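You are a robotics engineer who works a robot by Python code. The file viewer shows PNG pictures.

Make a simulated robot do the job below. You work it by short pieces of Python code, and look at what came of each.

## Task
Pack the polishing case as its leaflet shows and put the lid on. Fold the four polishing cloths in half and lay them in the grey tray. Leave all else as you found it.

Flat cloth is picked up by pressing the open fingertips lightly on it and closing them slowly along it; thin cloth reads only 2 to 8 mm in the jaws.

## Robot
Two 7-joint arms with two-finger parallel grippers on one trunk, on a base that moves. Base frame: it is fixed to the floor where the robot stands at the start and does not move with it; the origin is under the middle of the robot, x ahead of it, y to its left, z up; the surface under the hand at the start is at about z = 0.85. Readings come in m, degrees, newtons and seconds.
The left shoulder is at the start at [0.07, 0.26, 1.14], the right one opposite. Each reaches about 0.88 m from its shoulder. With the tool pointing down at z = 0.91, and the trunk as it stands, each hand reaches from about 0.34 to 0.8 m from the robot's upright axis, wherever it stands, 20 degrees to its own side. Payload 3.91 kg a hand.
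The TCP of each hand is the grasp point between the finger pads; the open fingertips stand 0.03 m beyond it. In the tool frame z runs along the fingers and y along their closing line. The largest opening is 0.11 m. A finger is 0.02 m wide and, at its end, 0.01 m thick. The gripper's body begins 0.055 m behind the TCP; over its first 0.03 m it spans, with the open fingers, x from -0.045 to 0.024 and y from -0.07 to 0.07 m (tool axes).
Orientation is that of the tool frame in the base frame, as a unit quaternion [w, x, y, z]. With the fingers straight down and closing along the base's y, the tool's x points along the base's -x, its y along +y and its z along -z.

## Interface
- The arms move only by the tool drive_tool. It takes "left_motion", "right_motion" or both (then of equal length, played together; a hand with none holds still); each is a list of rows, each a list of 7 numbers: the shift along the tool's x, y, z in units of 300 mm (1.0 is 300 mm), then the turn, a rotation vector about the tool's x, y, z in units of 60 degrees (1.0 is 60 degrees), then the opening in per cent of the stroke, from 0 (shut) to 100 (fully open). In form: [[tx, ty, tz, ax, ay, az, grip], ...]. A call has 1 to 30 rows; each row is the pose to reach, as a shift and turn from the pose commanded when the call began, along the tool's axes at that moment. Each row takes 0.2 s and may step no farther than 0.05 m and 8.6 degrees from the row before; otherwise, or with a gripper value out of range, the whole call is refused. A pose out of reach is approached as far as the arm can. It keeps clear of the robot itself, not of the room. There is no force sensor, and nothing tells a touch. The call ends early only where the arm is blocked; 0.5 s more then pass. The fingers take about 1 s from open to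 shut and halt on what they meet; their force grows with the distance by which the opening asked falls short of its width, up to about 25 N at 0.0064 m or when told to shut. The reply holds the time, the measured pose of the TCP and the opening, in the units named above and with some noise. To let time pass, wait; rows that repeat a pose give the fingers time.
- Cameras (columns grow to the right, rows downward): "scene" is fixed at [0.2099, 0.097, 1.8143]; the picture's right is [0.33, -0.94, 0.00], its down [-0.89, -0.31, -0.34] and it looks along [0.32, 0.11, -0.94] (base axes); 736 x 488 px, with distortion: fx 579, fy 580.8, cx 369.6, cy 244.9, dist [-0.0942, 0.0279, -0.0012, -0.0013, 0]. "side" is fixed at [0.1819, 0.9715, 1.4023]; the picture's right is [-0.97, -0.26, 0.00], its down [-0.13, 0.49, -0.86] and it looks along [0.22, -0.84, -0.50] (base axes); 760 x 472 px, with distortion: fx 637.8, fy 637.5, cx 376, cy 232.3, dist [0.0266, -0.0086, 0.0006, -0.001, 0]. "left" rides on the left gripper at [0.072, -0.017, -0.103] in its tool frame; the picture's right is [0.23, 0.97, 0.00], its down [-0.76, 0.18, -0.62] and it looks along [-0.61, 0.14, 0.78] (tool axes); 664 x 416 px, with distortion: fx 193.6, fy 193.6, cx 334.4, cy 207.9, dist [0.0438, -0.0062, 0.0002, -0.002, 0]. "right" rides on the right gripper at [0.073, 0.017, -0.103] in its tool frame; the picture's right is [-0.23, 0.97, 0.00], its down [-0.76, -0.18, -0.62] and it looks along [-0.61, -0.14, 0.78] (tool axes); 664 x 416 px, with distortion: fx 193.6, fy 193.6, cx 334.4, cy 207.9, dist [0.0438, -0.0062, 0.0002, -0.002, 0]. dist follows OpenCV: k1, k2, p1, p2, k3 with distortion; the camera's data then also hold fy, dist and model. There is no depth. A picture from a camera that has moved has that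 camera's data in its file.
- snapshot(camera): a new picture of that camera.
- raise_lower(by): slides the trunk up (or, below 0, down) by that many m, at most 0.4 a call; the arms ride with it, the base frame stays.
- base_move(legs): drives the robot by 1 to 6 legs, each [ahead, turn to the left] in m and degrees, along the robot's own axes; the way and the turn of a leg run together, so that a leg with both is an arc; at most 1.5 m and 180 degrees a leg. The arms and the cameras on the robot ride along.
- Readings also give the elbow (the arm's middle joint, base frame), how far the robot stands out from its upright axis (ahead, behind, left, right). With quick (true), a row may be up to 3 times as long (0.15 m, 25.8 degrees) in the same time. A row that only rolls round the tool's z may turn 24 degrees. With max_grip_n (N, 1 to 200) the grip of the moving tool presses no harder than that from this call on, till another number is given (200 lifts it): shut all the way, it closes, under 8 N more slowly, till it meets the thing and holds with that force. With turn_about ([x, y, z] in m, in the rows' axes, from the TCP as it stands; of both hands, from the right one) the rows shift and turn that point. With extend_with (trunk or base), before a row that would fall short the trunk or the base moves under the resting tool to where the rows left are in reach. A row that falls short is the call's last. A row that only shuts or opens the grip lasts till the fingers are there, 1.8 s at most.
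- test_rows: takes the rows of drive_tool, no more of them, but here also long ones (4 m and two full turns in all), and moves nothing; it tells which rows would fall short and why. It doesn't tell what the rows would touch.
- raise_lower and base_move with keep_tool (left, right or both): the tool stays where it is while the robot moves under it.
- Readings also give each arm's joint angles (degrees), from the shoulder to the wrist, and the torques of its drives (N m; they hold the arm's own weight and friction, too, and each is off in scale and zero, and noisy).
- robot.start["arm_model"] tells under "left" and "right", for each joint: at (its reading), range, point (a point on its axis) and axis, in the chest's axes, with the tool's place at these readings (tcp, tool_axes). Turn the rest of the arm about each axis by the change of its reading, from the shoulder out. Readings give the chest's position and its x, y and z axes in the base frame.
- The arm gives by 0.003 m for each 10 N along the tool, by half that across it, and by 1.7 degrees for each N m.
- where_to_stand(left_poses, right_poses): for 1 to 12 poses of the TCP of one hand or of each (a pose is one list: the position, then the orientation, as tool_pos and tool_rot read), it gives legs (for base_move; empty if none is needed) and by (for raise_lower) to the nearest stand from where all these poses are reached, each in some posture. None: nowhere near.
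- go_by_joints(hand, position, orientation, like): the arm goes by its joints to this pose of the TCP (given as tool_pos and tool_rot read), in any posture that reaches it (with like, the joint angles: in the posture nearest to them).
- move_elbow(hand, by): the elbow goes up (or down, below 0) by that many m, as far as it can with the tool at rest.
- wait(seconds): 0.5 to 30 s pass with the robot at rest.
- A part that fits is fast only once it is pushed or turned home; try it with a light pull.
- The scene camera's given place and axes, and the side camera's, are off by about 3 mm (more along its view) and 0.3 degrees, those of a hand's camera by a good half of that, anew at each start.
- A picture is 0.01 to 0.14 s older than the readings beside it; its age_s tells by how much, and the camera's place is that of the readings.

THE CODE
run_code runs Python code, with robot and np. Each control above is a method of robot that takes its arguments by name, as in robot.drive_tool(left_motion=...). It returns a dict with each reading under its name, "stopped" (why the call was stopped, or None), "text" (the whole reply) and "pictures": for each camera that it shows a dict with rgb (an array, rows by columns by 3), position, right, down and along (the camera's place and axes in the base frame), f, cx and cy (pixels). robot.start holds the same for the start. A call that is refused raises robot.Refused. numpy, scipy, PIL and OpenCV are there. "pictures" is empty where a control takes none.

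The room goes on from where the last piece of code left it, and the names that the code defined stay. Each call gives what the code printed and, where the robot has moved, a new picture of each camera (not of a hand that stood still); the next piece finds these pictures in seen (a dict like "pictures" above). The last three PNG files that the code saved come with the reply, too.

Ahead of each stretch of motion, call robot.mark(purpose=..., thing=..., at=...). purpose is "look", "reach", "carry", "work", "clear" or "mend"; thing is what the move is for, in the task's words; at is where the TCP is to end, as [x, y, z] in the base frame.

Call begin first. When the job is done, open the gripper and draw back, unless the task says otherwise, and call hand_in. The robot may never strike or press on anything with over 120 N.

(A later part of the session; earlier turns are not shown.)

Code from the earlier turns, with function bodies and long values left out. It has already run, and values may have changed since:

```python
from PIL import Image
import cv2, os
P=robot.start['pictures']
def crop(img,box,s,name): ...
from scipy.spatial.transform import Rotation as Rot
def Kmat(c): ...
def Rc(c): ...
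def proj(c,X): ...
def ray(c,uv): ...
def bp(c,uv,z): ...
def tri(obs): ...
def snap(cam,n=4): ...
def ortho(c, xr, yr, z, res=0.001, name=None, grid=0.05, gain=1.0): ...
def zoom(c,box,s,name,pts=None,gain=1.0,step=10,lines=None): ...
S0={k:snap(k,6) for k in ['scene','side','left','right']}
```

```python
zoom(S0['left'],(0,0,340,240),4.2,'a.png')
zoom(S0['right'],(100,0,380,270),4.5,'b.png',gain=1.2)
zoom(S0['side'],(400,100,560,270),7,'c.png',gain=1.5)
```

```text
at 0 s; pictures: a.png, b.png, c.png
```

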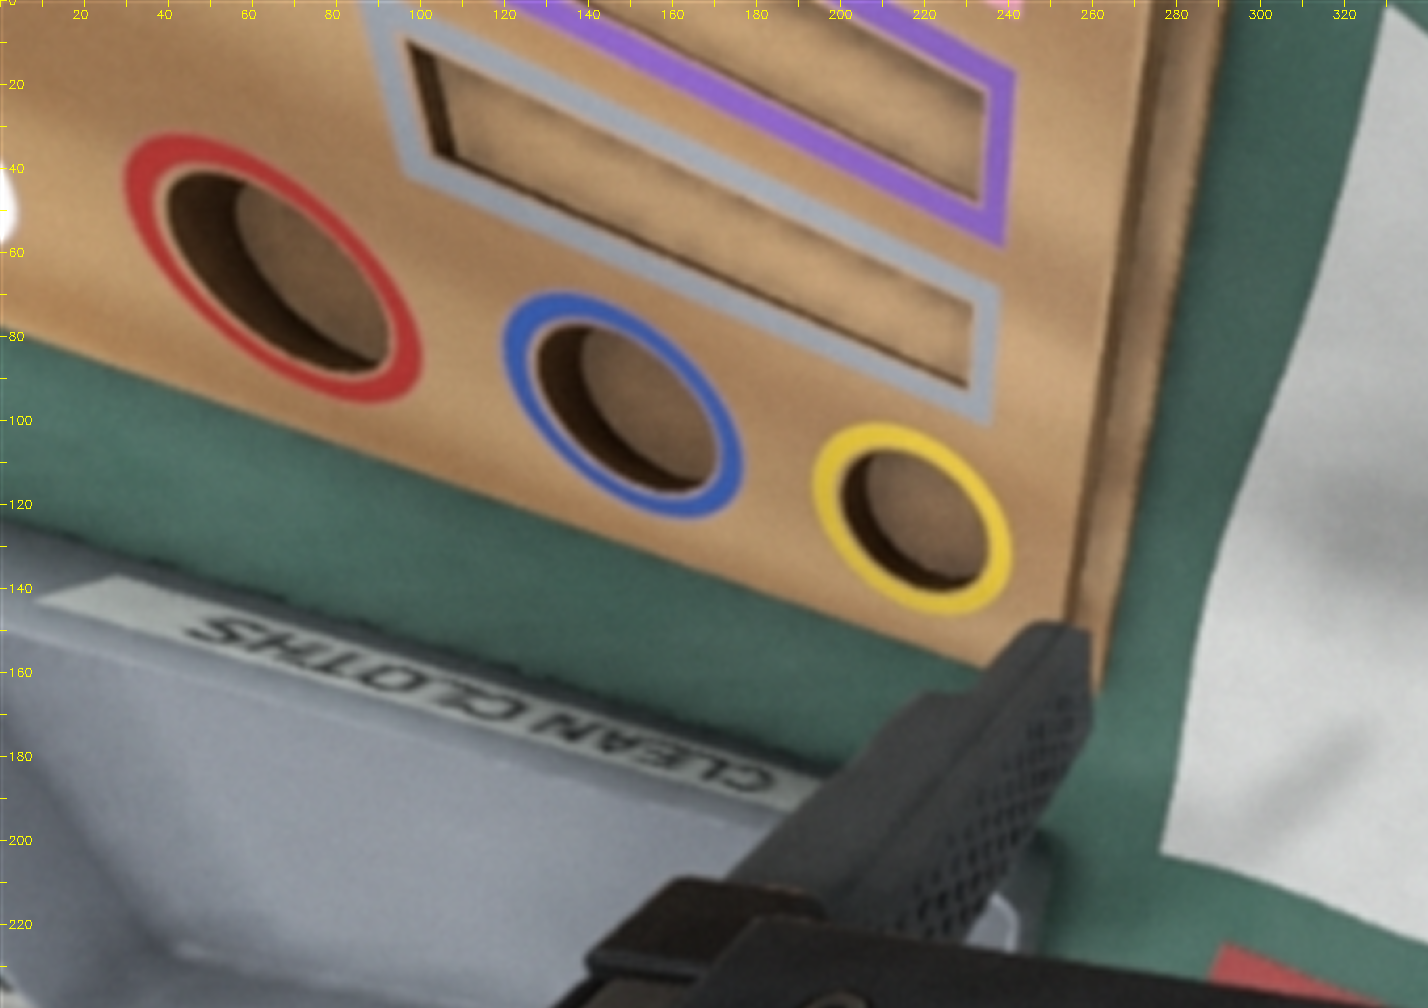

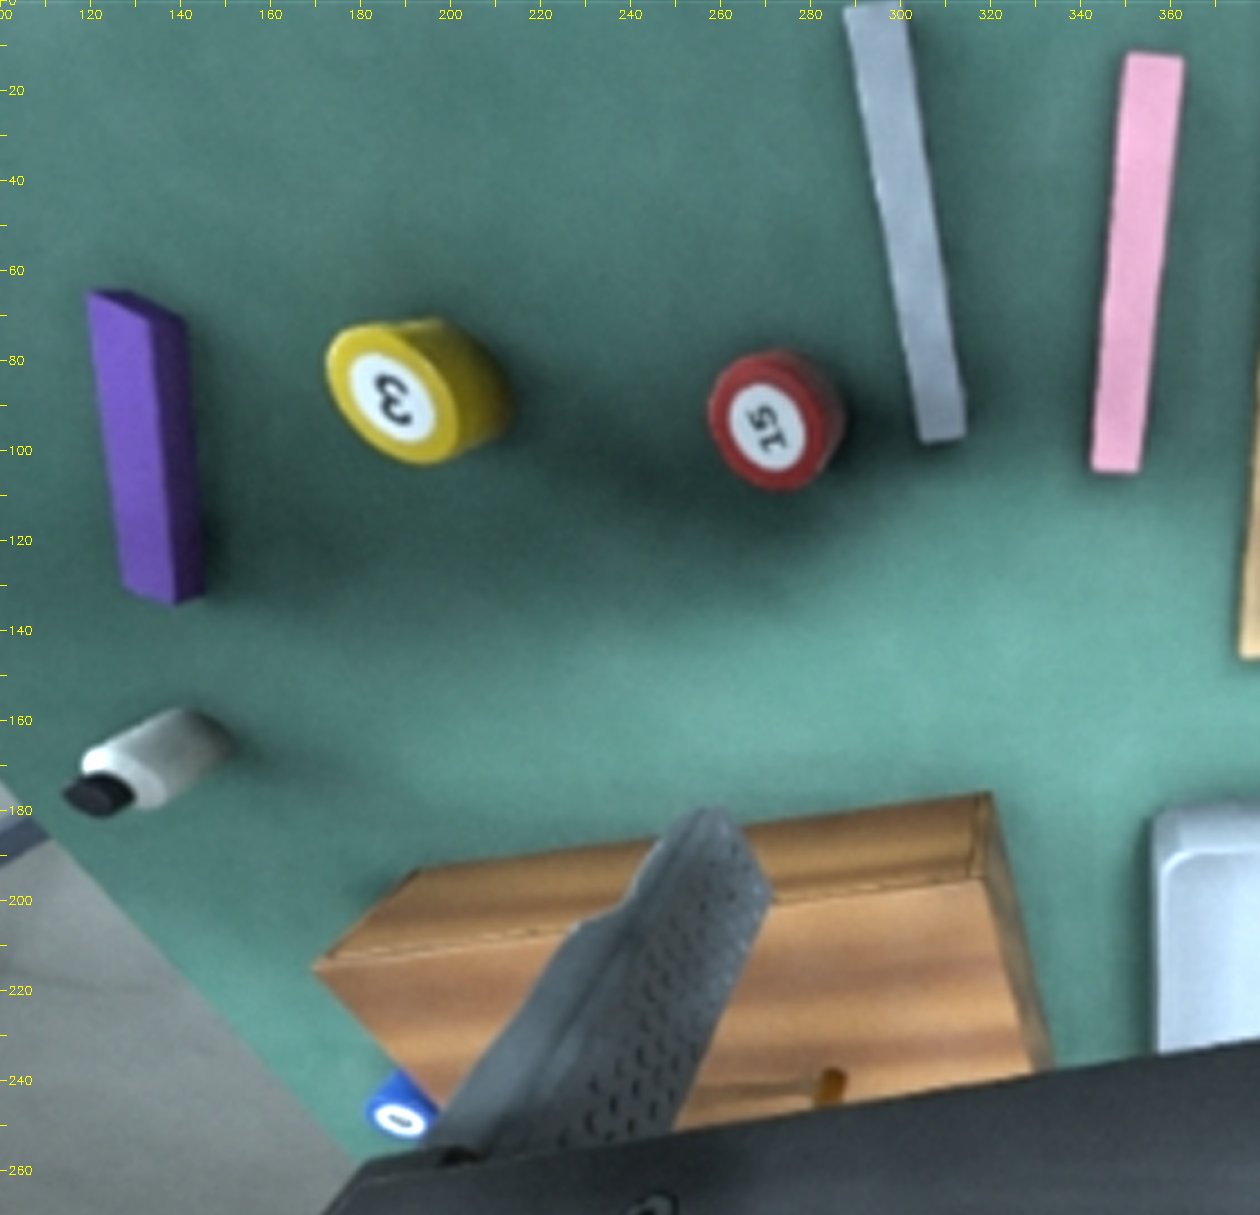

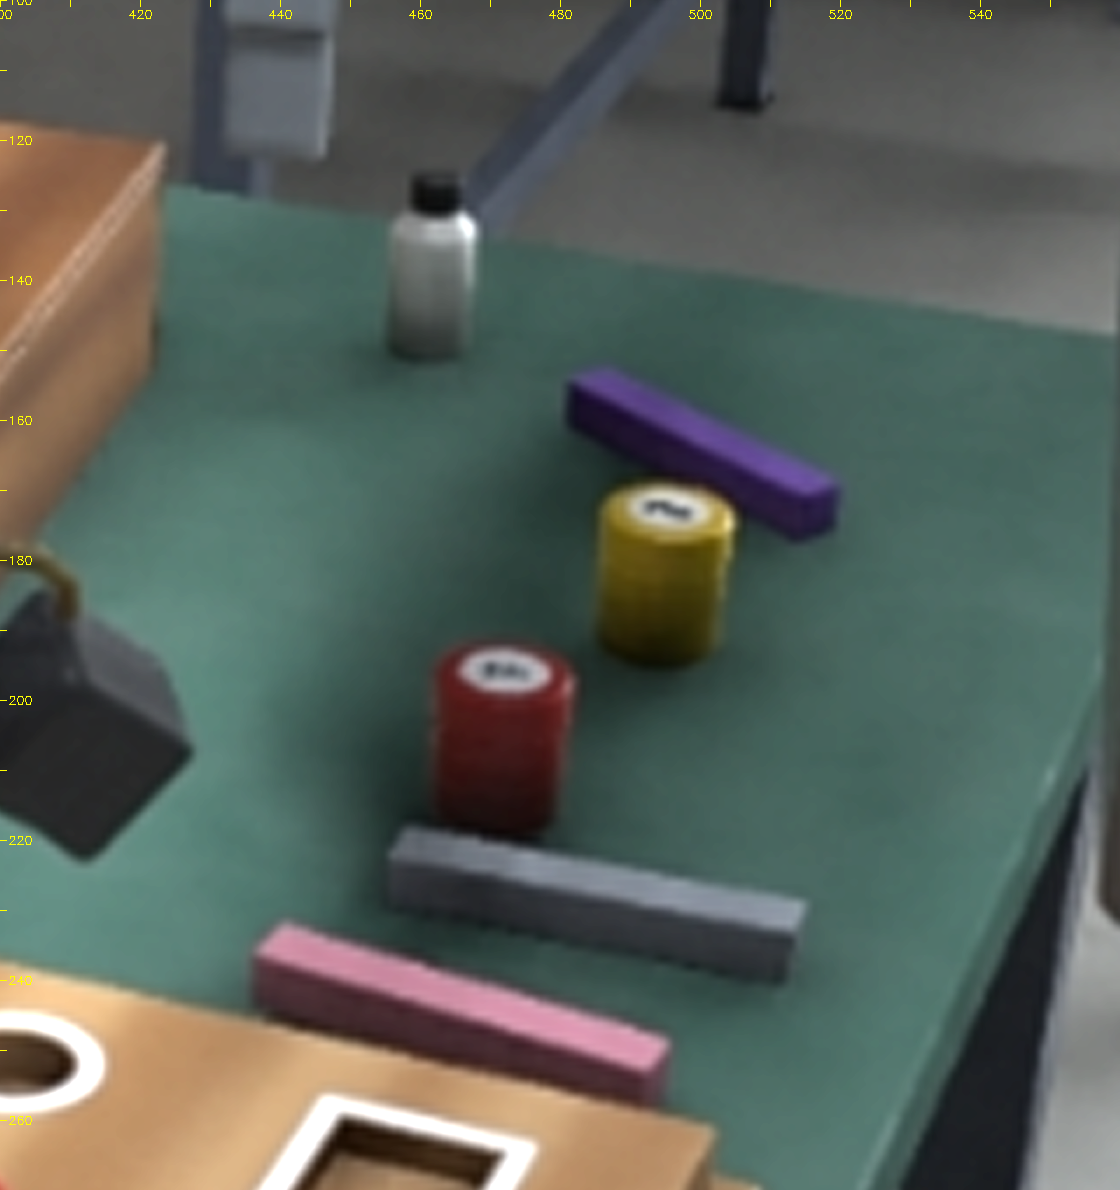

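```python
from scipy.optimize import least_squares
def Z(o,s,d): return {k:np.array(o)+np.array(v)/s for k,v in d.items()}
ob={}
ob['scene']=Z((170,250),5,dict(vFL=(289,385),vFR=(585,555),vNR=(538,636),vNL=(241,462),gFL=(351,285),gFR=(648,452),gNR=(601,533),gNL=(303,361),pFL=(225,484),pFR=(523,659),pNR=(475,742),pNL=(176,563),wFL=(689,597),wFR=(891,713),wNR=(815,851),wNL=(610,732),ry=(446,223),rb=(610,315),rr=(778,408),rw=(949,504),
  spFL=(1163,713),spFR=(1201,742),spNR=(1018,1005),spNL=(976,976),sgFR=(1344,864),sgNR=(1210,1165),sgNL=(1167,1142),topNR=(829,983),baseNR=(843,1028),baseNL=(78,572),cwNR=(35,494)))
ob['side']=Z((300,200),5.5,dict(vFL=(501,798),vNL=(624,834),vNR=(791,556),vFR=(676,527),gFL=(349,754),gNL=(469,790),gNR=(648,516),gFR=(537,489),pFL=(656,845),pNL=(783,883),pNR=(939,594),pFR=(821,564),wFL=(711,449),wNL=(891,494),wNR=(974,347),wFR=(803,310),ry=(251,677),rb=(365,531),rr=(468,400),rw=(559,284),topNR=(1112,338),baseNR=(1149,384),baseNL=(809,1074),topFR=(499,194)))
ob['side'].update(Z((400,100),7,dict(spFL=(254,954),spFR=(286,922),spNR=(671,1042),spNL=(648,1073),sgFL=(388,856),sgFR=(409,826),sgNR=(807,902),sgNL=(793,933),red=(505,670),yel=(667,510),cap=(436,177),svFL=(567,380),svFR=(609,367),svNR=(840,481),svNL=(799,497))))
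ob['right']=Z((330,0),4.5,dict(vFR=(755,247),vFL=(1196,202),vNL=(1287,45),vNR=(810,97),gFR=(694,406),gFL=(1096,367),gNL=(1173,236),gNR=(737,283),wFR=(356,305),wFL=(619,280),wNL=(692,34),wNR=(391,68),rw=(368,538),rr=(560,522),rb=(760,505),ry=(969,488),cwFR=(956,744),topFR=(243,645),crNR=(992,817)))
ob['right'].update(Z((100,0),4.5,dict(spFL=(1138,473),spFR=(1090,471),spNR=(1127,52),spNL=(1184,57),sgFL=(966,436),sgFR=(920,443),sgNR=(844,8),red=(767,426),yel=(392,396),cap=(93,797),svNR=(87,291),svNL=(149,321),svFL=(174,604),svFR=(124,590))))
ob['left']=Z((0,0),4.2,dict(gFR=(404,176),gFL=(991,427),gNL=(1000,289),vFL=(1005,250),vNL=(1017,70),cwFR=(1159,853),cwNR=(1385,6),crNR=(1222,943)))
ob['scene'].update(cwFR=np.array([255.3,226]),crNR=np.array([251,197.]))
ob['side'].update(cwFR=np.array([241.5,355.5]),crNR=np.array([196.3,366.5]),cwNR=np.array([426.5,416]))
def adj(c,d):
    # d: 3 shifts (m) and 3 turns (rad) in the camera's own axes
    R=Rc(c); c2=dict(c); c2['position']=c['position']+R.T@d[:3]
    R2=Rot.from_rotvec(d[3:]).as_matrix().T@R
    c2['right'],c2['down'],c2['along']=R2; return c2
cams=['scene','side','left','right']
names=sorted({k for c in cams for k in ob[c] if sum(k in ob[d] for d in cams)>=2})
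X0=np.array([tri([(S0[c],ob[c][k]) for c in cams if k in ob[c]])[0] for k in names])
sig={'scene':[.003,.003,.005]+[np.radians(.3)]*3,'side':[.003,.003,.005]+[np.radians(.3)]*3,'left':[.0015,.0015,.0025]+[np.radians(.17)]*3,'right':[.0015,.0015,.0025]+[np.radians(.17)]*3}
def res(p):
    X=p[24:].reshape(-1,3); r=[]
    for i,c in enumerate(cams):
        cc=adj(S0[c],p[6*i:6*i+6]); idx=[j for j,k in enumerate(names) if k in ob[c]]
        r.append(((proj(cc,X[idx])-np.array([ob[c][names[j]] for j in idx]))/0.4).ravel()); r.append(p[6*i:6*i+6]/sig[c])
    return np.concatenate(r)
sol=least_squares(res,np.r_[np.zeros(24),X0.ravel()],loss='soft_l1',x_scale=0.001)
CD={c:sol.x[6*i:6*i+6] for i,c in enumerate(cams)}
for c in cams: print(c,np.round(CD[c][:3]*1000,1),np.round(np.degrees(CD[c][3:]),2))
PT=dict(zip(names,sol.x[24:].reshape(-1,3)))
for k in names: print(k,np.round(PT[k],4),[ (c[:2],np.round(proj(adj(S0[c],CD[c]),PT[k])-ob[c][k],1).tolist()) for c in cams if k in ob[c]])
```

```text
scene [0.6 0.6 0. ] [-0.18  0.42  0.09]
side [ 1.2  0.6 -0.4] [-0.1   0.16  0.23]
left [ 0.1  0.4 -1.2] [-0.01  0.1  -0.05]
right [0.1 0.  1.8] [ 0.01 -0.07 -0.01]
baseNL [0.2391 0.4205 0.8605] [('sc', [0.0, -0.2]), ('si', [0.1, 0.0])]
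baseNR [0.1896 0.1341 0.8596] [('sc', [0.0, -0.0]), ('si', [0.0, 0.0])]
cap [ 0.3292 -0.3337  0.9074] [('si', [0.1, 0.0]), ('ri', [0.0, 0.1])]
crNR [0.5536 0.439  0.8507] [('sc', [-0.2, 0.8]), ('si', [0.0, -0.1]), ('le', [0.8, 0.3]), ('ri', [-0.4, 0.2])]
cwFR [0.5065 0.408  0.8523] [('sc', [0.8, -0.6]), ('si', [-0.1, 0.0]), ('le', [-0.1, -0.2]), ('ri', [0.3, -0.6])]
cwNR [0.2581 0.4483 0.8502] [('sc', [0.3, -0.0]), ('si', [-0.0, -0.1]), ('le', [0.2, -0.0])]
gFL [0.3556 0.3674 0.8808] [('sc', [0.1, -0.2]), ('si', [-0.3, -0.0]), ('le', [-0.0, -0.1]), ('ri', [-0.0, -0.3])]
gFR [0.3368 0.2543 0.8807] [('sc', [0.1, -0.3]), ('si', [0.0, -0.1]), ('le', [0.0, -0.0]), ('ri', [-0.0, -0.2])]
gNL [0.3258 0.3722 0.8806] [('sc', [-0.1, 0.3]), ('si', [-0.1, -0.2]), ('le', [0.1, -0.1]), ('ri', [-0.0, 0.2])]
gNR [0.307  0.2588 0.8805] [('sc', [0.1, 0.0]), ('si', [0.1, 0.1]), ('ri', [0.1, 0.1])]
pFL [0.2808 0.3802 0.8806] [('sc', [0.0, -0.2]), ('si', [0.1, 0.0])]
pFR [0.2615 0.2678 0.8804] [('sc', [0.0, -0.1]), ('si', [0.1, 0.0])]
pNL [0.2517 0.3849 0.8802] [('sc', [-0.0, 0.0]), ('si', [-0.0, -0.0])]
pNR [0.232  0.2724 0.8802] [('sc', [-0.0, 0.1]), ('si', [-0.1, -0.0])]
rb [0.3743 0.2828 0.8806] [('sc', [-0.2, 0.1]), ('si', [0.2, 0.1]), ('ri', [-0.0, 0.6])]
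red [ 0.2701 -0.0414  0.8897] [('si', [-0.0, -0.0]), ('ri', [-0.0, -0.0])]
rr [0.3635 0.2196 0.8807] [('sc', [-0.2, 0.2]), ('si', [0.1, 0.1]), ('ri', [0.0, 0.5])]
rw [0.3527 0.1565 0.8805] [('sc', [-0.1, 0.1]), ('si', [0.2, 0.1]), ('ri', [0.0, 0.3])]
ry [0.385  0.346  0.8808] [('sc', [-0.2, 0.1]), ('si', [0.2, 0.1]), ('ri', [-0.0, 0.5])]
sgFL [0.2898 0.0155 0.8642] [('si', [-0.0, -0.0]), ('ri', [-0.0, -0.0])]
sgFR [2.880e-01 2.000e-04 8.649e-01] [('sc', [0.3, 0.3]), ('si', [-0.7, -0.1]), ('ri', [0.3, -0.3])]
sgNL [0.1908 0.0277 0.8637] [('sc', [0.0, -0.1]), ('si', [0.2, 0.0])]
sgNR [0.189  0.013  0.8641] [('sc', [0.1, -0.3]), ('si', [-0.1, 0.1]), ('ri', [-0.1, -0.2])]
spFL [0.314  0.0705 0.8645] [('sc', [-0.4, 0.2]), ('si', [-0.4, -0.1]), ('ri', [-0.3, -0.0])]
spFR [0.3093 0.0551 0.8652] [('sc', [0.3, 0.3]), ('si', [-0.6, -0.1]), ('ri', [0.3, -0.2])]
spNL [0.2183 0.1    0.8641] [('sc', [0.0, -0.1]), ('si', [-0.1, 0.0]), ('ri', [-0.1, -0.1])]
spNR [0.214  0.085  0.8641] [('sc', [-0.2, 0.0]), ('si', [0.3, -0.0]), ('ri', [-0.1, 0.2])]
svFL [ 0.2804 -0.2904  0.8633] [('si', [0.2, 0.0]), ('ri', [0.0, 0.1])]
svFR [ 0.2719 -0.3032  0.8633] [('si', [-1.1, -0.0]), ('ri', [-0.1, -0.3])]
svNL [ 0.2065 -0.2251  0.8624] [('si', [0.3, -0.0]), ('ri', [0.1, 0.1])]
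svNR [ 0.1967 -0.2353  0.8639] [('si', [-0.1, 0.0]), ('ri', [-0.0, -0.0])]
topFR [0.3804 0.112  0.8801] [('si', [0.2, 0.1]), ('ri', [0.0, 0.3])]
topNR [0.201  0.1421 0.878 ] [('sc', [-0.0, 0.0]), ('si', [-0.0, -0.0])]
vFL [0.3183 0.3737 0.8807] [('sc', [0.0, -0.5]), ('si', [-0.3, 0.1]), ('le', [-0.1, -0.1]), ('ri', [-0.0, -0.3])]
vFR [0.2992 0.2613 0.8803] [('sc', [0.1, -0.3]), ('si', [0.2, 0.0]), ('ri', [0.0, -0.1])]
vNL [0.2884 0.3785 0.8805] [('sc', [-0.3, 0.2]), ('si', [0.1, 0.1]), ('le', [-0.3, 0.3]), ('ri', [-0.0, -0.1])]
vNR [0.2694 0.266  0.8803] [('sc', [-0.1, 0.2]), ('si', [0.0, -0.0]), ('ri', [0.0, 0.1])]
wFL [0.2974 0.2253 0.8805] [('sc', [-0.2, -0.1]), ('si', [-0.2, -0.1]), ('ri', [-0.2, -0.2])]
wFR [0.2848 0.1516 0.8797] [('sc', [0.1, -0.2]), ('si', [0.0, 0.0]), ('ri', [0.0, -0.1])]
wNL [0.2492 0.2334 0.8802] [('sc', [-0.1, 0.2]), ('si', [-0.1, -0.0]), ('ri', [-0.0, 0.0])]
wNR [0.2367 0.1595 0.8802] [('sc', [0.1, 0.1]), ('si', [0.0, 0.0]), ('ri', [0.1, 0.1])]
yel [ 0.2393 -0.1493  0.8887] [('si', [0.3, 0.0]), ('ri', [0.0, 0.1])]
at 0 s; pictures: none, as the robot has not moved
```

```python
def cal(c,name): return adj(c,CD[name])
C0={k:cal(S0[k],k) for k in cams}
zoom(C0['scene'],(470,140,736,488),3.6,'a.png',gain=1.2)
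zoom(C0['side'],(120,90,440,350),4.2,'b.png',gain=1.2)
zoom(C0['scene'],(0,0,500,360),3,'c.png',gain=1.2)
AM=robot.start['arm_model']
def fk(side,q,full=False):
    m=AM[side]; R=np.eye(3); t=np.zeros(3); pts=[];axs=[]
    for i in range(7):
        p=np.array(m['point'][i]); a=np.array(m['axis'][i]); a=a/np.linalg.norm(a)
        pts.append(R@p+t); axs.append(R@a)
        Ri=Rot.from_rotvec(a*np.radians(q[i]-m['at'][i])).as_matrix()
        t=R@(p-Ri@p)+t; R=R@Ri
    P=R@np.array(m['tcp'])+t; Rt=R@np.array(m['tool_axes']).T
    return (P,Rt,np.array(pts),np.array(axs)) if full else (P,Rt)
for s in ['left','right']:
    P,Rt,pts,axs=fk(s,np.zeros(7),True); print(s,np.round(P,3),np.round(Rt,2)); print(np.round(pts,3)); print(np.round(axs,2))
def Rdown(yaw,tilt=0,tdir=0):
    R=Rot.from_euler('z',yaw,degrees=True)*Rot.from_quat([0,1,0,0])
    if tilt:  # fingers lean toward heading tdir
        ax=np.array([np.sin(np.radians(tdir)),-np.cos(np.radians(tdir)),0])
        R=Rot.from_rotvec(ax*np.radians(tilt))*R
    return R
def q_of(R): x,y,z,w=R.as_quat(); return [w,x,y,z]
def R_of(q): return Rot.from_quat([q[1],q[2],q[3],q[0]])
def pose(p,R): return [float(v) for v in list(p)+q_of(R)]
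tests={'pink':((0.264,0.078,0.888),-17),'grey':((0.239,0.014,0.888),-7),'purple':((0.239,-0.264,0.888),-42),'ppock':((0.256,0.326,0.912),80),'ppock2':((0.256,0.326,0.912),-100),'ypock':((0.385,0.346,0.92),0),'block':((0.79,-0.16,0.895),-35),'blue':((0.54,-0.385,0.9),0),'lid':((0.52,-0.16,0.96),0)}
for k,(p,y) in tests.items():
    print(k,robot.where_to_stand(right_poses=[pose(p,Rdown(y))])['text'].replace('\n',' | '))
```

```text
left [ 0.07   0.26  -0.878] [[-1.  0.  0.]
 [ 0.  1.  0.]
 [-0.  0. -1.]]
[[ 0.07   0.188  0.   ]
 [ 0.07   0.26   0.   ]
 [ 0.07   0.26  -0.113]
 [ 0.101  0.26  -0.378]
 [ 0.07   0.26  -0.61 ]
 [ 0.07   0.26  -0.688]
 [ 0.07   0.26  -0.743]]
[[ 0. -1. -0.]
 [ 1.  0.  0.]
 [-0. -0.  1.]
 [ 0. -1. -0.]
 [ 1.  0.  0.]
 [ 0. -1. -0.]
 [-0. -0.  1.]]
right [ 0.07  -0.26  -0.878] [[-1. -0.  0.]
 [-0.  1.  0.]
 [-0.  0. -1.]]
[[ 0.07  -0.188  0.   ]
 [ 0.07  -0.26  -0.   ]
 [ 0.07  -0.26  -0.114]
 [ 0.101 -0.26  -0.378]
 [ 0.07  -0.26  -0.611]
 [ 0.07  -0.26  -0.688]
 [ 0.07  -0.26  -0.743]]
[[ 0. -1. -0.]
 [-1.  0. -0.]
 [ 0.  0. -1.]
 [ 0. -1. -0.]
 [-1. -0. -0.]
 [ 0. -1. -0.]
 [ 0.  0. -1.]]
pink legs: [] | by: 0.0
grey legs: [] | by: 0.0
purple legs: [] | by: 0.2
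ppock legs: [[0.0, 30.0]] | by: 0.0
ppock2 legs: [[0.0, 30.0]] | by: 0.0
ypock legs: [[0.0, -90.0], [-0.225, 0.0], [0.0, 90.0]] | by: 0.0
block legs: [[0.0, 26.6], [0.1677, 0.0], [0.0, -11.6]] | by: 0.0
blue legs: [] | by: 0.0
lid legs: [] | by: 0.0
at 0 s; pictures: scene, side, a.png, b.png, c.png
```

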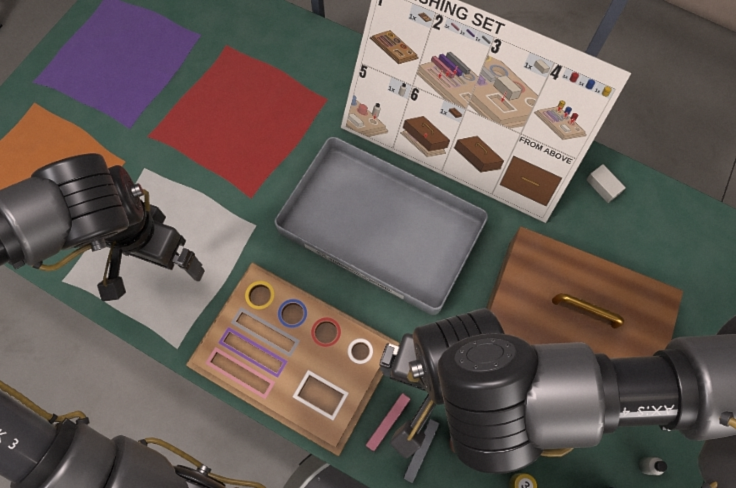

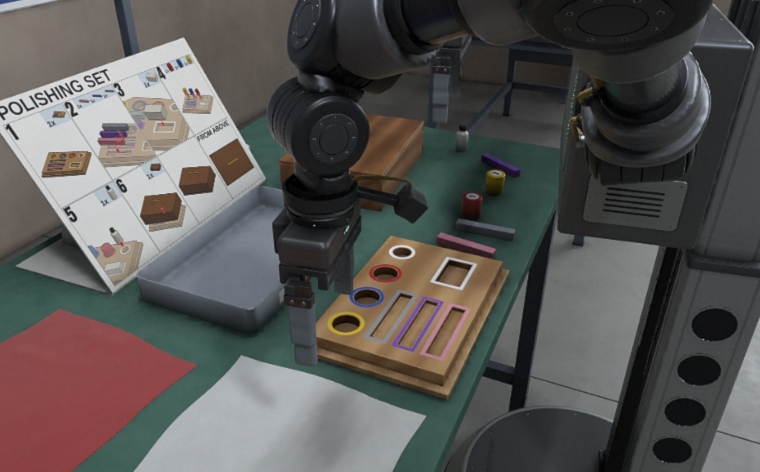

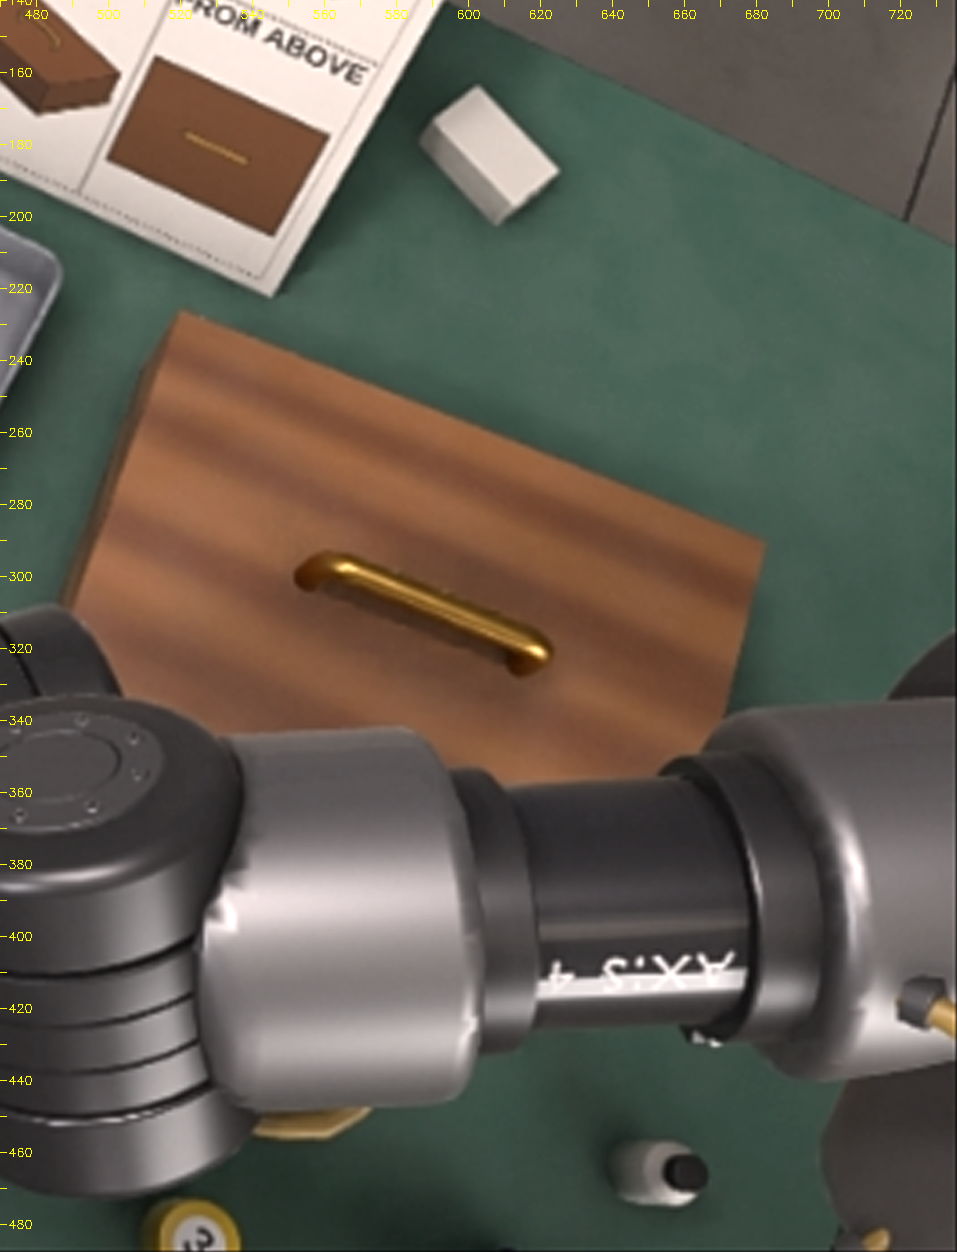

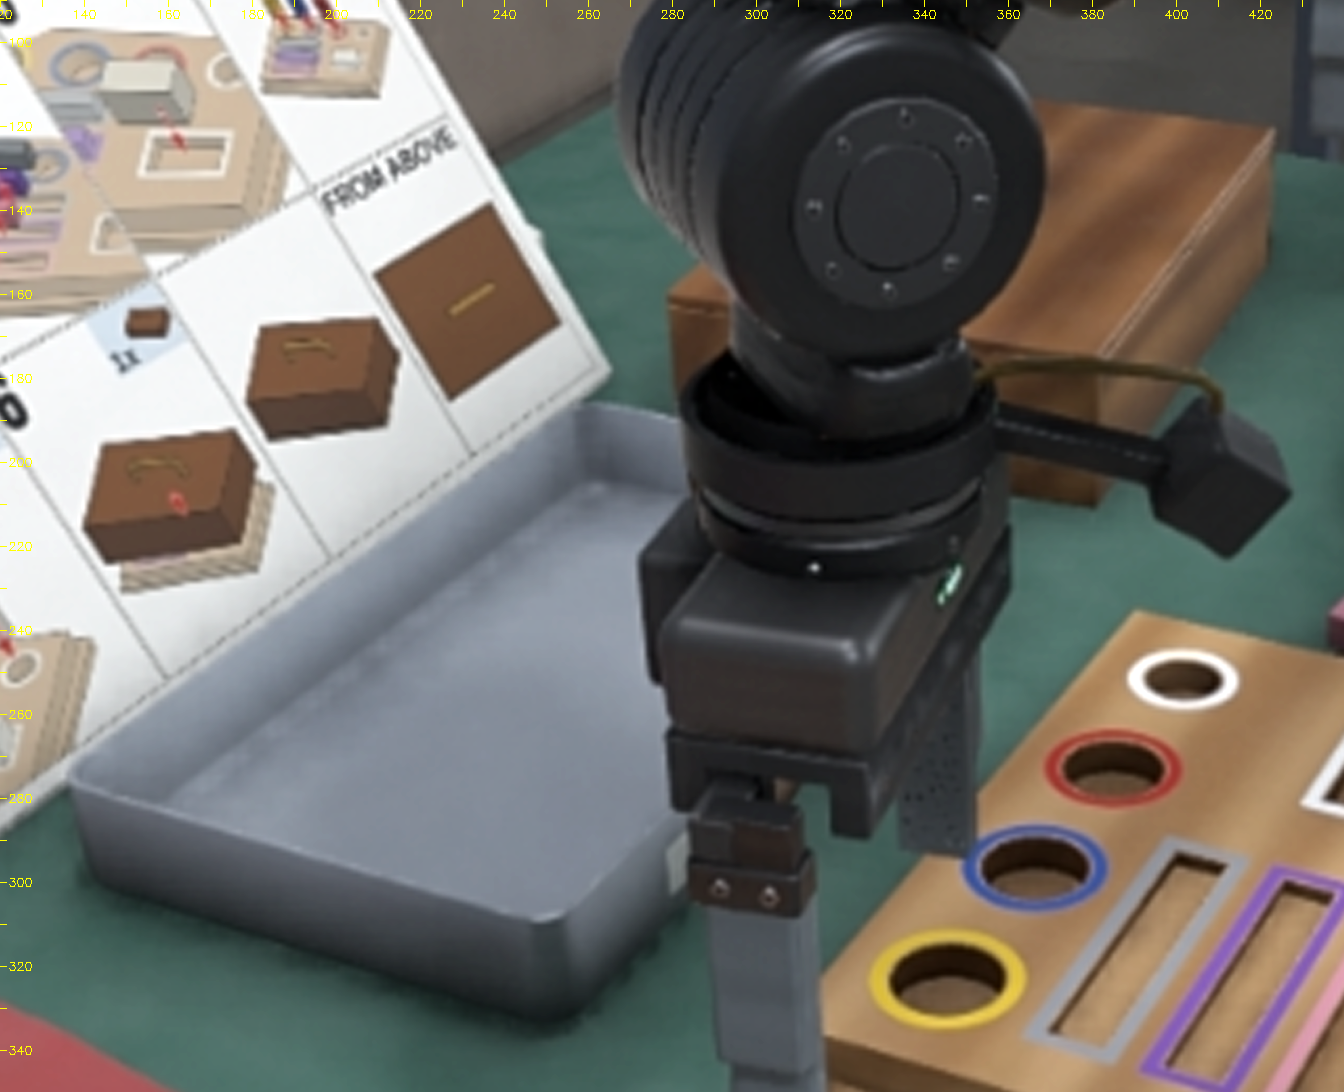

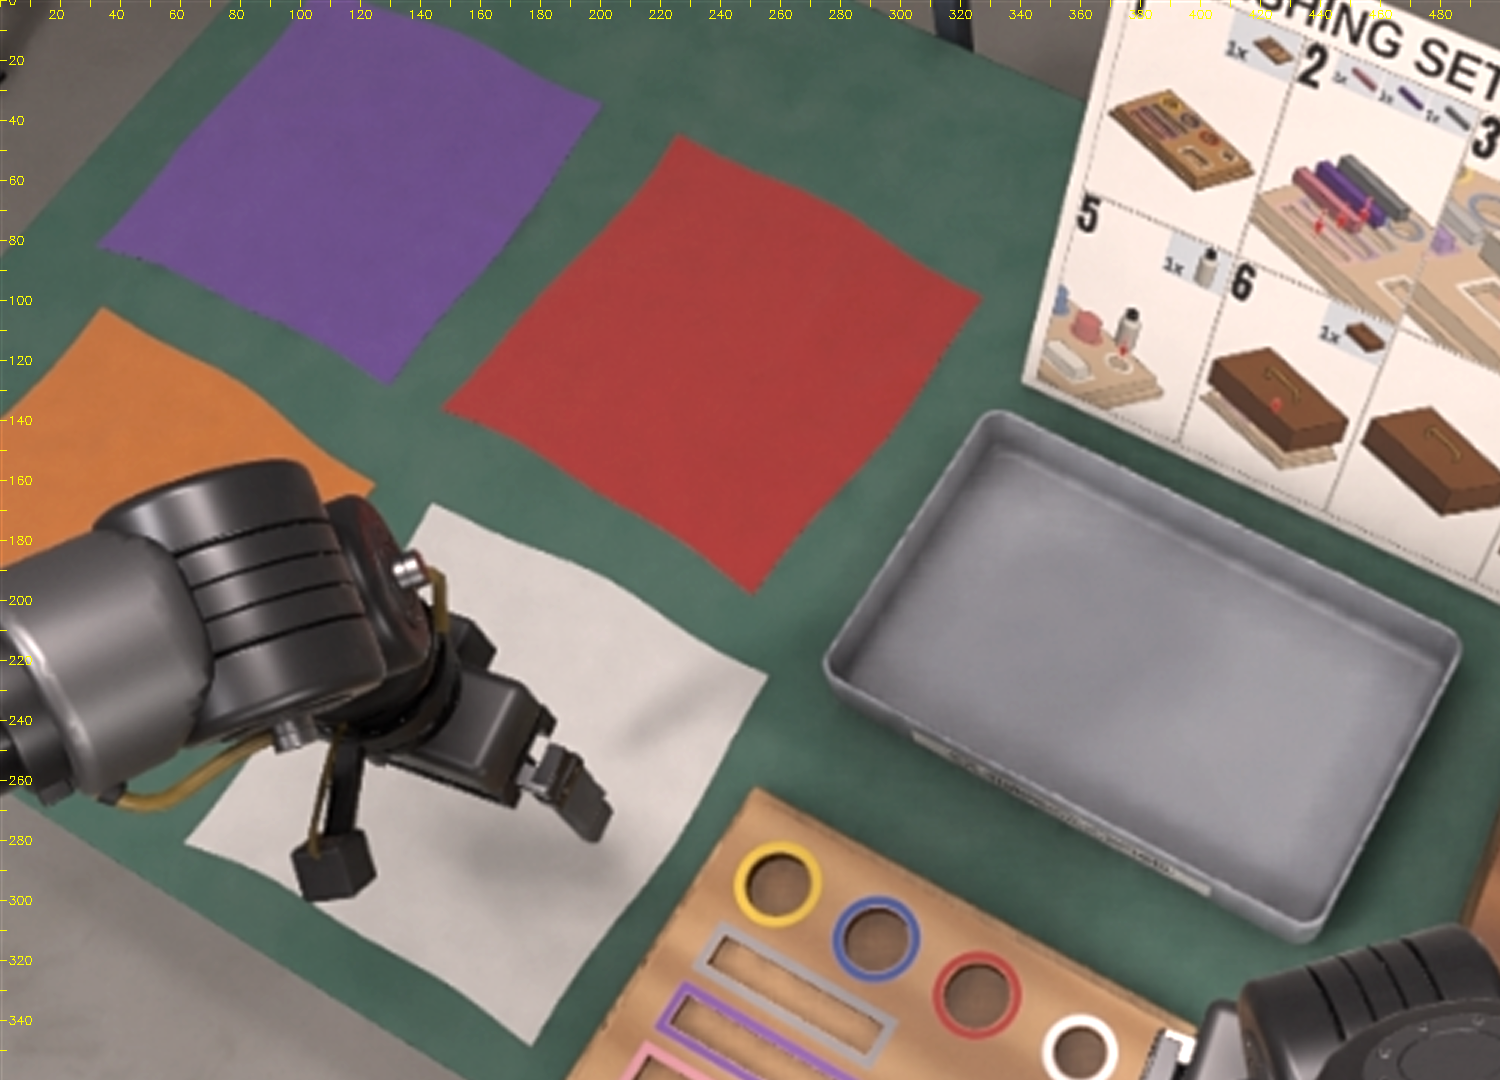

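```python
import time
LIM=np.array(AM['left']['range'])
_M={}
for s in ['left','right']:
    P,Rt,pts,axs=fk(s,np.zeros(7),True); u,_,vt=np.linalg.svd(Rt); _M[s]=(P,u@vt,pts,axs)
def rod(a,t):
    K=np.array([[0,-a[2],a[1]],[a[2],0,-a[0]],[-a[1],a[0],0]]); return np.eye(3)+np.sin(t)*K+(1-np.cos(t))*K@K
def fk2(s,q):
    P0,R0,p0,a0=_M[s]; R=np.eye(3); t=np.zeros(3); pts=np.zeros((7,3));axs=np.zeros((7,3))
    for i in range(7):
        pts[i]=R@p0[i]+t; axs[i]=R@a0[i]; Ri=rod(a0[i],np.radians(q[i])); t=R@(p0[i]-Ri@p0[i])+t; R=R@Ri
    return R@P0+t,R@R0,pts,axs
MID=LIM.mean(1); HALF=(LIM[:,1]-LIM[:,0])/2
def ik(s,p,R,q0,it=60,nul=0.0):
    q=np.array(q0,float)
    for k in range(it):
        P,Rt,pts,axs=fk2(s,q)
        e=np.r_[p-P,0.2*cv2.Rodrigues(R@Rt.T)[0].ravel()]
        if np.linalg.norm(e)<2e-4 and (nul==0 or k>it//2): break
        J=np.vstack([np.cross(axs,P-pts).T,0.2*axs.T])
        w=np.ones(7)
        for _ in range(2):
            Jw=J*w; Ji=Jw.T@np.linalg.inv(Jw@Jw.T+2e-4*np.eye(6)); dq=w*(Ji@e)
            if nul:
                g=-((q-MID)/HALF)**5*nul; g[6]*=0.2; dq+=w*((np.eye(7)-Ji@Jw)@g)
            hit=((q<=LIM[:,0]+1e-6)&(dq<0))|((q>=LIM[:,1]-1e-6)&(dq>0))
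            if not hit.any(): break
            w[hit]=0
        dq=np.degrees(dq); m=np.abs(dq).max()
        if m>15: dq*=15/m
        q=np.clip(q+dq,LIM[:,0],LIM[:,1])
    P,Rt,pts,axs=fk2(s,q)
    e=np.r_[p-P,0.2*cv2.Rodrigues(R@Rt.T)[0].ravel()]
    return q,np.linalg.norm(e),pts
def margin(q,n=6): return np.minimum(q-LIM[:,0],LIM[:,1]-q)[:n].min()
rng=np.random.default_rng(0)
# map: best joint margin for a vertical tool over the chest frame
def best(s,p,R,seeds):
    out=[]
    for q0 in seeds:
        q,e,pts=ik(s,np.array(p),R,q0,40,0.3)
        if e<1.5e-3: out.append((margin(q),q,pts[3]))
    return max(out,key=lambda a:a[0]) if out else None
seeds=[[128,-4,-81,113,-77,37,-100],[-12,127,7,125,-60,24,100],[0,20,0,90,0,-80,0],[40,60,-40,100,-40,-20,0],[80,40,-80,90,-60,20,-60]]
t=time.time()
for dz in [-0.25,-0.35,-0.45]:
    print('tcp z - chest z',dz)
    for x in [0.7,0.6,0.5,0.4,0.3,0.2]:
        row=[]
        for y in [0.3,0.2,0.1,0,-0.1,-0.2,-0.3,-0.4,-0.5]:
            b=best('right',(x,y,dz),Rdown(0).as_matrix(),seeds)
            row.append('  .  ' if b is None else '%3d  '%b[0])
        print(x,''.join(row))
print(time.time()-t)
```

```text
tcp z - chest z -0.25
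0.7   .    .    .    1    3   10   11    2   12  
0.6   .    .    .   12   12   12   11    9    7  
0.5   .    .    3   18    9   14   11    8   14  
0.4   .    .    6   20   18   11    .   15   23  
0.3   .    .    1   14    0    .    .    .   11  
0.2   .    .    .    1    .    .    .    .    .  
tcp z - chest z -0.35
0.7   .    .    .    .   10   12   12   17    .  
0.6   .    .    .   11   12   13   12   11    9  
0.5   .    .    4   13   10   14   13   12   10  
0.4   .    .    5   19   18    .   13   10   10  
0.3   .    .    0   12    7    0    .    6   17  
0.2   .    .    .    0    .    .    .    .    6  
tcp z - chest z -0.45
0.7   .    .    .    .    .   20   25    .    .  
0.6   .    .    .    5   13   10   11   12   18  
0.5   .    .    2   13   14   14   15   14   13  
0.4   .    .    5   18   16   15   15   14   14  
0.3   .    .    2   14   15   14   13   17   19  
0.2   .    1    .    4    9    3    2    7   19  
6.697833061218262
at 0 s; pictures: none, as the robot has not moved
```

```python
def Rx(a): c,s=np.cos(a),np.sin(a); o=np.ones_like(a); z=0*a; return np.stack([np.stack([o,z,z],-1),np.stack([z,c,-s],-1),np.stack([z,s,c],-1)],-2)
def Ry(a): c,s=np.cos(a),np.sin(a); o=np.ones_like(a); z=0*a; return np.stack([np.stack([c,z,s],-1),np.stack([z,o,z],-1),np.stack([-s,z,c],-1)],-2)
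def Rz(a): c,s=np.cos(a),np.sin(a); o=np.ones_like(a); z=0*a; return np.stack([np.stack([c,-s,z],-1),np.stack([s,c,z],-1),np.stack([z,z,o],-1)],-2)
t=time.time()
G0=np.array([-0.2,-1.0,-0.7]); GS=0.02; GN=(52,70,40)
MAP=np.full(GN,-1.0,np.float32); MQ=np.zeros(GN+(6,),np.float32)
for it in range(24):
    N=500000
    q=rng.uniform(LIM[:4,0],LIM[:4,1],(N,4)); r=np.radians(q)
    R3=Ry(-r[:,0])@Rx(-r[:,1])@Rz(-r[:,2]); R4=R3@Ry(-r[:,3])
    d=-R4[:,2,:]  # down in the forearm frame
    j6=np.arcsin(np.clip(d[:,0],-1,1)); j5=np.arctan2(-d[:,1],-d[:,2])
    alt=np.abs(j5)>np.pi/2
    j6=np.where(alt,np.sign(j6)*np.pi-j6,j6); j5=np.where(alt,j5-np.sign(j5)*np.pi,j5)
    Q=np.c_[q,np.degrees(j5),np.degrees(j6)]
    m=np.minimum(Q-LIM[:6,0],LIM[:6,1]-Q).min(1)
    el=np.array([0.07,-0.26,0])+R3@np.array([0.031,0,-0.378])
    w5=el+R4@np.array([-0.031,0,-0.232]); w6=w5+(R4@Rx(-j5))@np.array([0,0,-0.078]); tcp=w6+[0,0,-0.19]
    ok=(m>0)&(el[:,2]>tcp[:,2]+0.17)
    def boxd(p): return np.linalg.norm(np.maximum(np.abs(p-[0,0,0.0])-[0.14,0.17,0.2],0),axis=1)
    ok&=(boxd(el)>0.08)&(boxd(w5)>0.07)&(boxd(w6)>0.07)&(boxd(tcp+[0,0,0.1])>0.1)
    idx=np.round((tcp-G0)/GS).astype(int); ok&=((idx>=0)&(idx<GN)).all(1)
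    idx=idx[ok];m=m[ok];Q=Q[ok]; o=np.argsort(m); idx=idx[o];m=m[o];Q=Q[o]
    b=m>MAP[tuple(idx.T)]; MAP[tuple(idx[b].T)]=m[b]; MQ[tuple(idx[b].T)]=Q[b]
print(time.time()-t, np.round(fk2('right',np.r_[Q[-1],0])[0],3),G0+GS*idx[-1],np.round(fk2('right',np.r_[Q[-1],0])[1][:,2],2))
from scipy.ndimage import map_coordinates, minimum_filter
def mval(pts,stand,side='right'):
    # pts (n,3); stand (...,4): x,y,heading,chest z
    st=np.asarray(stand,float)[...,None,:]; d=np.asarray(pts)-st[...,[0,1,3]]
    c,s=np.cos(np.radians(st[...,2])),np.sin(np.radians(st[...,2]))
    l=np.stack([c*d[...,0]+s*d[...,1],-s*d[...,0]+c*d[...,1],d[...,2]],-1)
    if side=='left': l[...,1]*=-1
    g=(l-G0)/GS
    return map_coordinates(MAP,g.reshape(-1,3).T,order=1,cval=-1).reshape(g.shape[:-1])
import matplotlib; matplotlib.use('Agg'); import matplotlib.pyplot as plt
fig,ax=plt.subplots(2,3,figsize=(16,9))
for a,dz in zip(ax.ravel(),[-0.16,-0.24,-0.32,-0.40,-0.48,-0.54]):
    k=int(round((dz-G0[2])/GS)); im=a.imshow(MAP[::-1,::-1,k],extent=[G0[1]+GS*(GN[1]-.5),G0[1]-GS/2,G0[0]-GS/2,G0[0]+GS*(GN[0]-.5)],vmin=-1,vmax=40,cmap='nipy_spectral'); a.set_title(str(dz)); a.grid(alpha=.3)
plt.colorbar(im); plt.tight_layout(); plt.savefig('a.png',dpi=85)
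```

```text
11.664282083511353 [ 0.136 -0.541 -0.701] [ 0.14 -0.54 -0.7 ] [ 0.  0. -1.]
Traceback (most recent call last):
  File "code8", line 36, in <module>
    import matplotlib; matplotlib.use('Agg'); import matplotlib.pyplot as plt
    ^^^^^^^^^^^^^^^^^
ModuleNotFoundError: No module named 'matplotlib'
at 0 s; pictures: none, as the robot has not moved
```

```python
tiles=[]
for dz in [-0.16,-0.24,-0.32,-0.40,-0.48,-0.54]:
    k=int(round((dz-G0[2])/GS)); A=MAP[::-1,::-1,k]
    im=cv2.applyColorMap(np.clip(A*6,0,255).astype(np.uint8),cv2.COLORMAP_JET)[...,::-1].copy(); im[A<0]=0
    im=cv2.resize(im,None,fx=7,fy=7,interpolation=cv2.INTER_NEAREST)
    for x in np.arange(0,0.81,0.2):
        r=int((GN[0]-0.5-(x-G0[0])/GS)*7); cv2.line(im,(0,r),(im.shape[1],r),(150,150,150),1); cv2.putText(im,'%.1f'%x,(0,r),0,0.4,(255,255,255),1)
    for y in np.arange(-0.8,0.31,0.2):
        r=int((GN[1]-0.5-(y-G0[1])/GS)*7); cv2.line(im,(r,0),(r,im.shape[0]),(150,150,150),1); cv2.putText(im,'%.1f'%y,(r,10),0,0.4,(255,255,255),1)
    cv2.putText(im,str(dz),(400,350),0,0.7,(255,255,255),2); tiles.append(im)
Image.fromarray(np.vstack([np.hstack(tiles[:3]),np.hstack(tiles[3:])])).save('a.png')
W={'pink':(0.264,0.078,0.888),'grey':(0.239,0.014,0.888),'purple':(0.239,-0.264,0.888),'red':(0.27,-0.041,0.9),'yel':(0.239,-0.149,0.9),'blue':(0.54,-0.385,0.9),'bottle':(0.329,-0.334,0.9),'lid':(0.52,-0.16,0.97),'ppock':(0.256,0.326,0.912),'gpock':(0.331,0.313,0.912),'ypock':(0.385,0.346,0.92),'block':(0.785,-0.16,0.895)}
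ST=np.stack(np.meshgrid(np.arange(-0.3,0.16,0.02),np.arange(-0.2,0.5,0.02),np.arange(-30,61,5),np.arange(1.14,1.44,0.04),indexing='ij'),-1).reshape(-1,4)
ST=ST[ST[:,0]<0.04+0.16*ST[:,1]]
V=mval(np.array(list(W.values())),ST)
def top(keys,n=6,extra=None):
    v=V[:,[list(W).index(k) for k in keys]].min(1)
    if extra is not None: v=np.where(extra,v,-2)
    o=np.argsort(-v)[:n]
    for i in o: print(np.round(ST[i],2),round(float(v[i]),1),dict(zip(W,np.round(V[i]).astype(int).tolist())))
print('all');top(list(W))
print('no block');top(list(W)[:-1])
print('no block, on axis');top(list(W)[:-1],extra=np.abs(ST[:,1])<0.01)
print('block + pocket')
```

```text
all
[ 0.    0.22 40.    1.42] 14.9 {'pink': 15, 'grey': 15, 'purple': 40, 'red': 16, 'yel': 25, 'blue': 52, 'bottle': 43, 'lid': 39, 'ppock': 19, 'gpock': 22, 'ypock': 23, 'block': 18}
[-2.00e-02  1.80e-01  5.00e+01  1.42e+00] 14.8 {'pink': 15, 'grey': 15, 'purple': 37, 'red': 16, 'yel': 25, 'blue': 43, 'bottle': 42, 'lid': 38, 'ppock': 21, 'gpock': 23, 'ypock': 26, 'block': 23}
[2.00e-02 2.40e-01 3.50e+01 1.42e+00] 14.8 {'pink': 15, 'grey': 15, 'purple': 41, 'red': 16, 'yel': 25, 'blue': 55, 'bottle': 45, 'lid': 38, 'ppock': 17, 'gpock': 21, 'ypock': 24, 'block': 20}
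[-0.08 -0.   60.    1.42] 14.7 {'pink': 23, 'grey': 17, 'purple': 26, 'red': 15, 'yel': 15, 'blue': 51, 'bottle': 37, 'lid': 34, 'ppock': 26, 'gpock': 27, 'ypock': 28, 'block': 16}
[ 0.04  0.26 30.    1.42] 14.7 {'pink': 15, 'grey': 15, 'purple': 42, 'red': 16, 'yel': 25, 'blue': 55, 'bottle': 49, 'lid': 38, 'ppock': 15, 'gpock': 20, 'ypock': 23, 'block': 27}
[ 0.    0.2  45.    1.42] 14.7 {'pink': 15, 'grey': 15, 'purple': 38, 'red': 16, 'yel': 25, 'blue': 48, 'bottle': 42, 'lid': 37, 'ppock': 20, 'gpock': 23, 'ypock': 25, 'block': 30}
no block
[-0.24 -0.   55.    1.42] 27.2 {'pink': 34, 'grey': 32, 'purple': 35, 'red': 32, 'yel': 28, 'blue': 31, 'bottle': 51, 'lid': 35, 'ppock': 29, 'gpock': 27, 'ypock': 28, 'block': -1}
[-2.40e-01 -2.00e-02  5.50e+01  1.42e+00] 27.1 {'pink': 33, 'grey': 33, 'purple': 34, 'red': 32, 'yel': 28, 'blue': 35, 'bottle': 49, 'lid': 34, 'ppock': 27, 'gpock': 28, 'ypock': 30, 'block': -1}
[-2.60e-01 -4.00e-02  6.00e+01  1.42e+00] 26.8 {'pink': 34, 'grey': 34, 'purple': 35, 'red': 34, 'yel': 29, 'blue': 27, 'bottle': 51, 'lid': 37, 'ppock': 28, 'gpock': 29, 'ypock': 28, 'block': -1}
[-2.20e-01  2.00e-02  5.00e+01  1.42e+00] 26.6 {'pink': 32, 'grey': 30, 'purple': 34, 'red': 30, 'yel': 27, 'blue': 34, 'bottle': 50, 'lid': 33, 'ppock': 28, 'gpock': 28, 'ypock': 27, 'block': -1}
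[-2.40e-01 -4.00e-02  6.00e+01  1.42e+00] 26.3 {'pink': 34, 'grey': 32, 'purple': 33, 'red': 31, 'yel': 26, 'blue': 40, 'bottle': 47, 'lid': 38, 'ppock': 26, 'gpock': 29, 'ypock': 31, 'block': -1}
[-0.24 -0.06 60.    1.42] 26.2 {'pink': 33, 'grey': 33, 'purple': 32, 'red': 32, 'yel': 26, 'blue': 43, 'bottle': 47, 'lid': 36, 'ppock': 28, 'gpock': 30, 'ypock': 30, 'block': -1}
no block, on axis
[-0.24 -0.   55.    1.42] 27.2 {'pink': 34, 'grey': 32, 'purple': 35, 'red': 32, 'yel': 28, 'blue': 31, 'bottle': 51, 'lid': 35, 'ppock': 29, 'gpock': 27, 'ypock': 28, 'block': -1}
[-0.22 -0.   50.    1.42] 26.2 {'pink': 31, 'grey': 31, 'purple': 33, 'red': 31, 'yel': 26, 'blue': 38, 'bottle': 48, 'lid': 32, 'ppock': 28, 'gpock': 27, 'ypock': 28, 'block': -1}
[-0.22 -0.   55.    1.42] 25.4 {'pink': 33, 'grey': 30, 'purple': 33, 'red': 29, 'yel': 25, 'blue': 39, 'bottle': 48, 'lid': 36, 'ppock': 26, 'gpock': 28, 'ypock': 27, 'block': -1}
[-0.24 -0.   50.    1.42] 24.8 {'pink': 31, 'grey': 32, 'purple': 35, 'red': 34, 'yel': 28, 'blue': 28, 'bottle': 51, 'lid': 32, 'ppock': 27, 'gpock': 28, 'ypock': 25, 'block': -1}
[-0.26 -0.   50.    1.38] 24.7 {'pink': 29, 'grey': 30, 'purple': 31, 'red': 29, 'yel': 25, 'blue': 31, 'bottle': 48, 'lid': 27, 'ppock': 25, 'gpock': 26, 'ypock': 26, 'block': -1}
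[-0.22 -0.   60.    1.42] 24.1 {'pink': 34, 'grey': 28, 'purple': 35, 'red': 28, 'yel': 24, 'blue': 39, 'bottle': 49, 'lid': 48, 'ppock': 26, 'gpock': 28, 'ypock': 29, 'block': -1}
block + pocket
at 0 s; pictures: a.png
```

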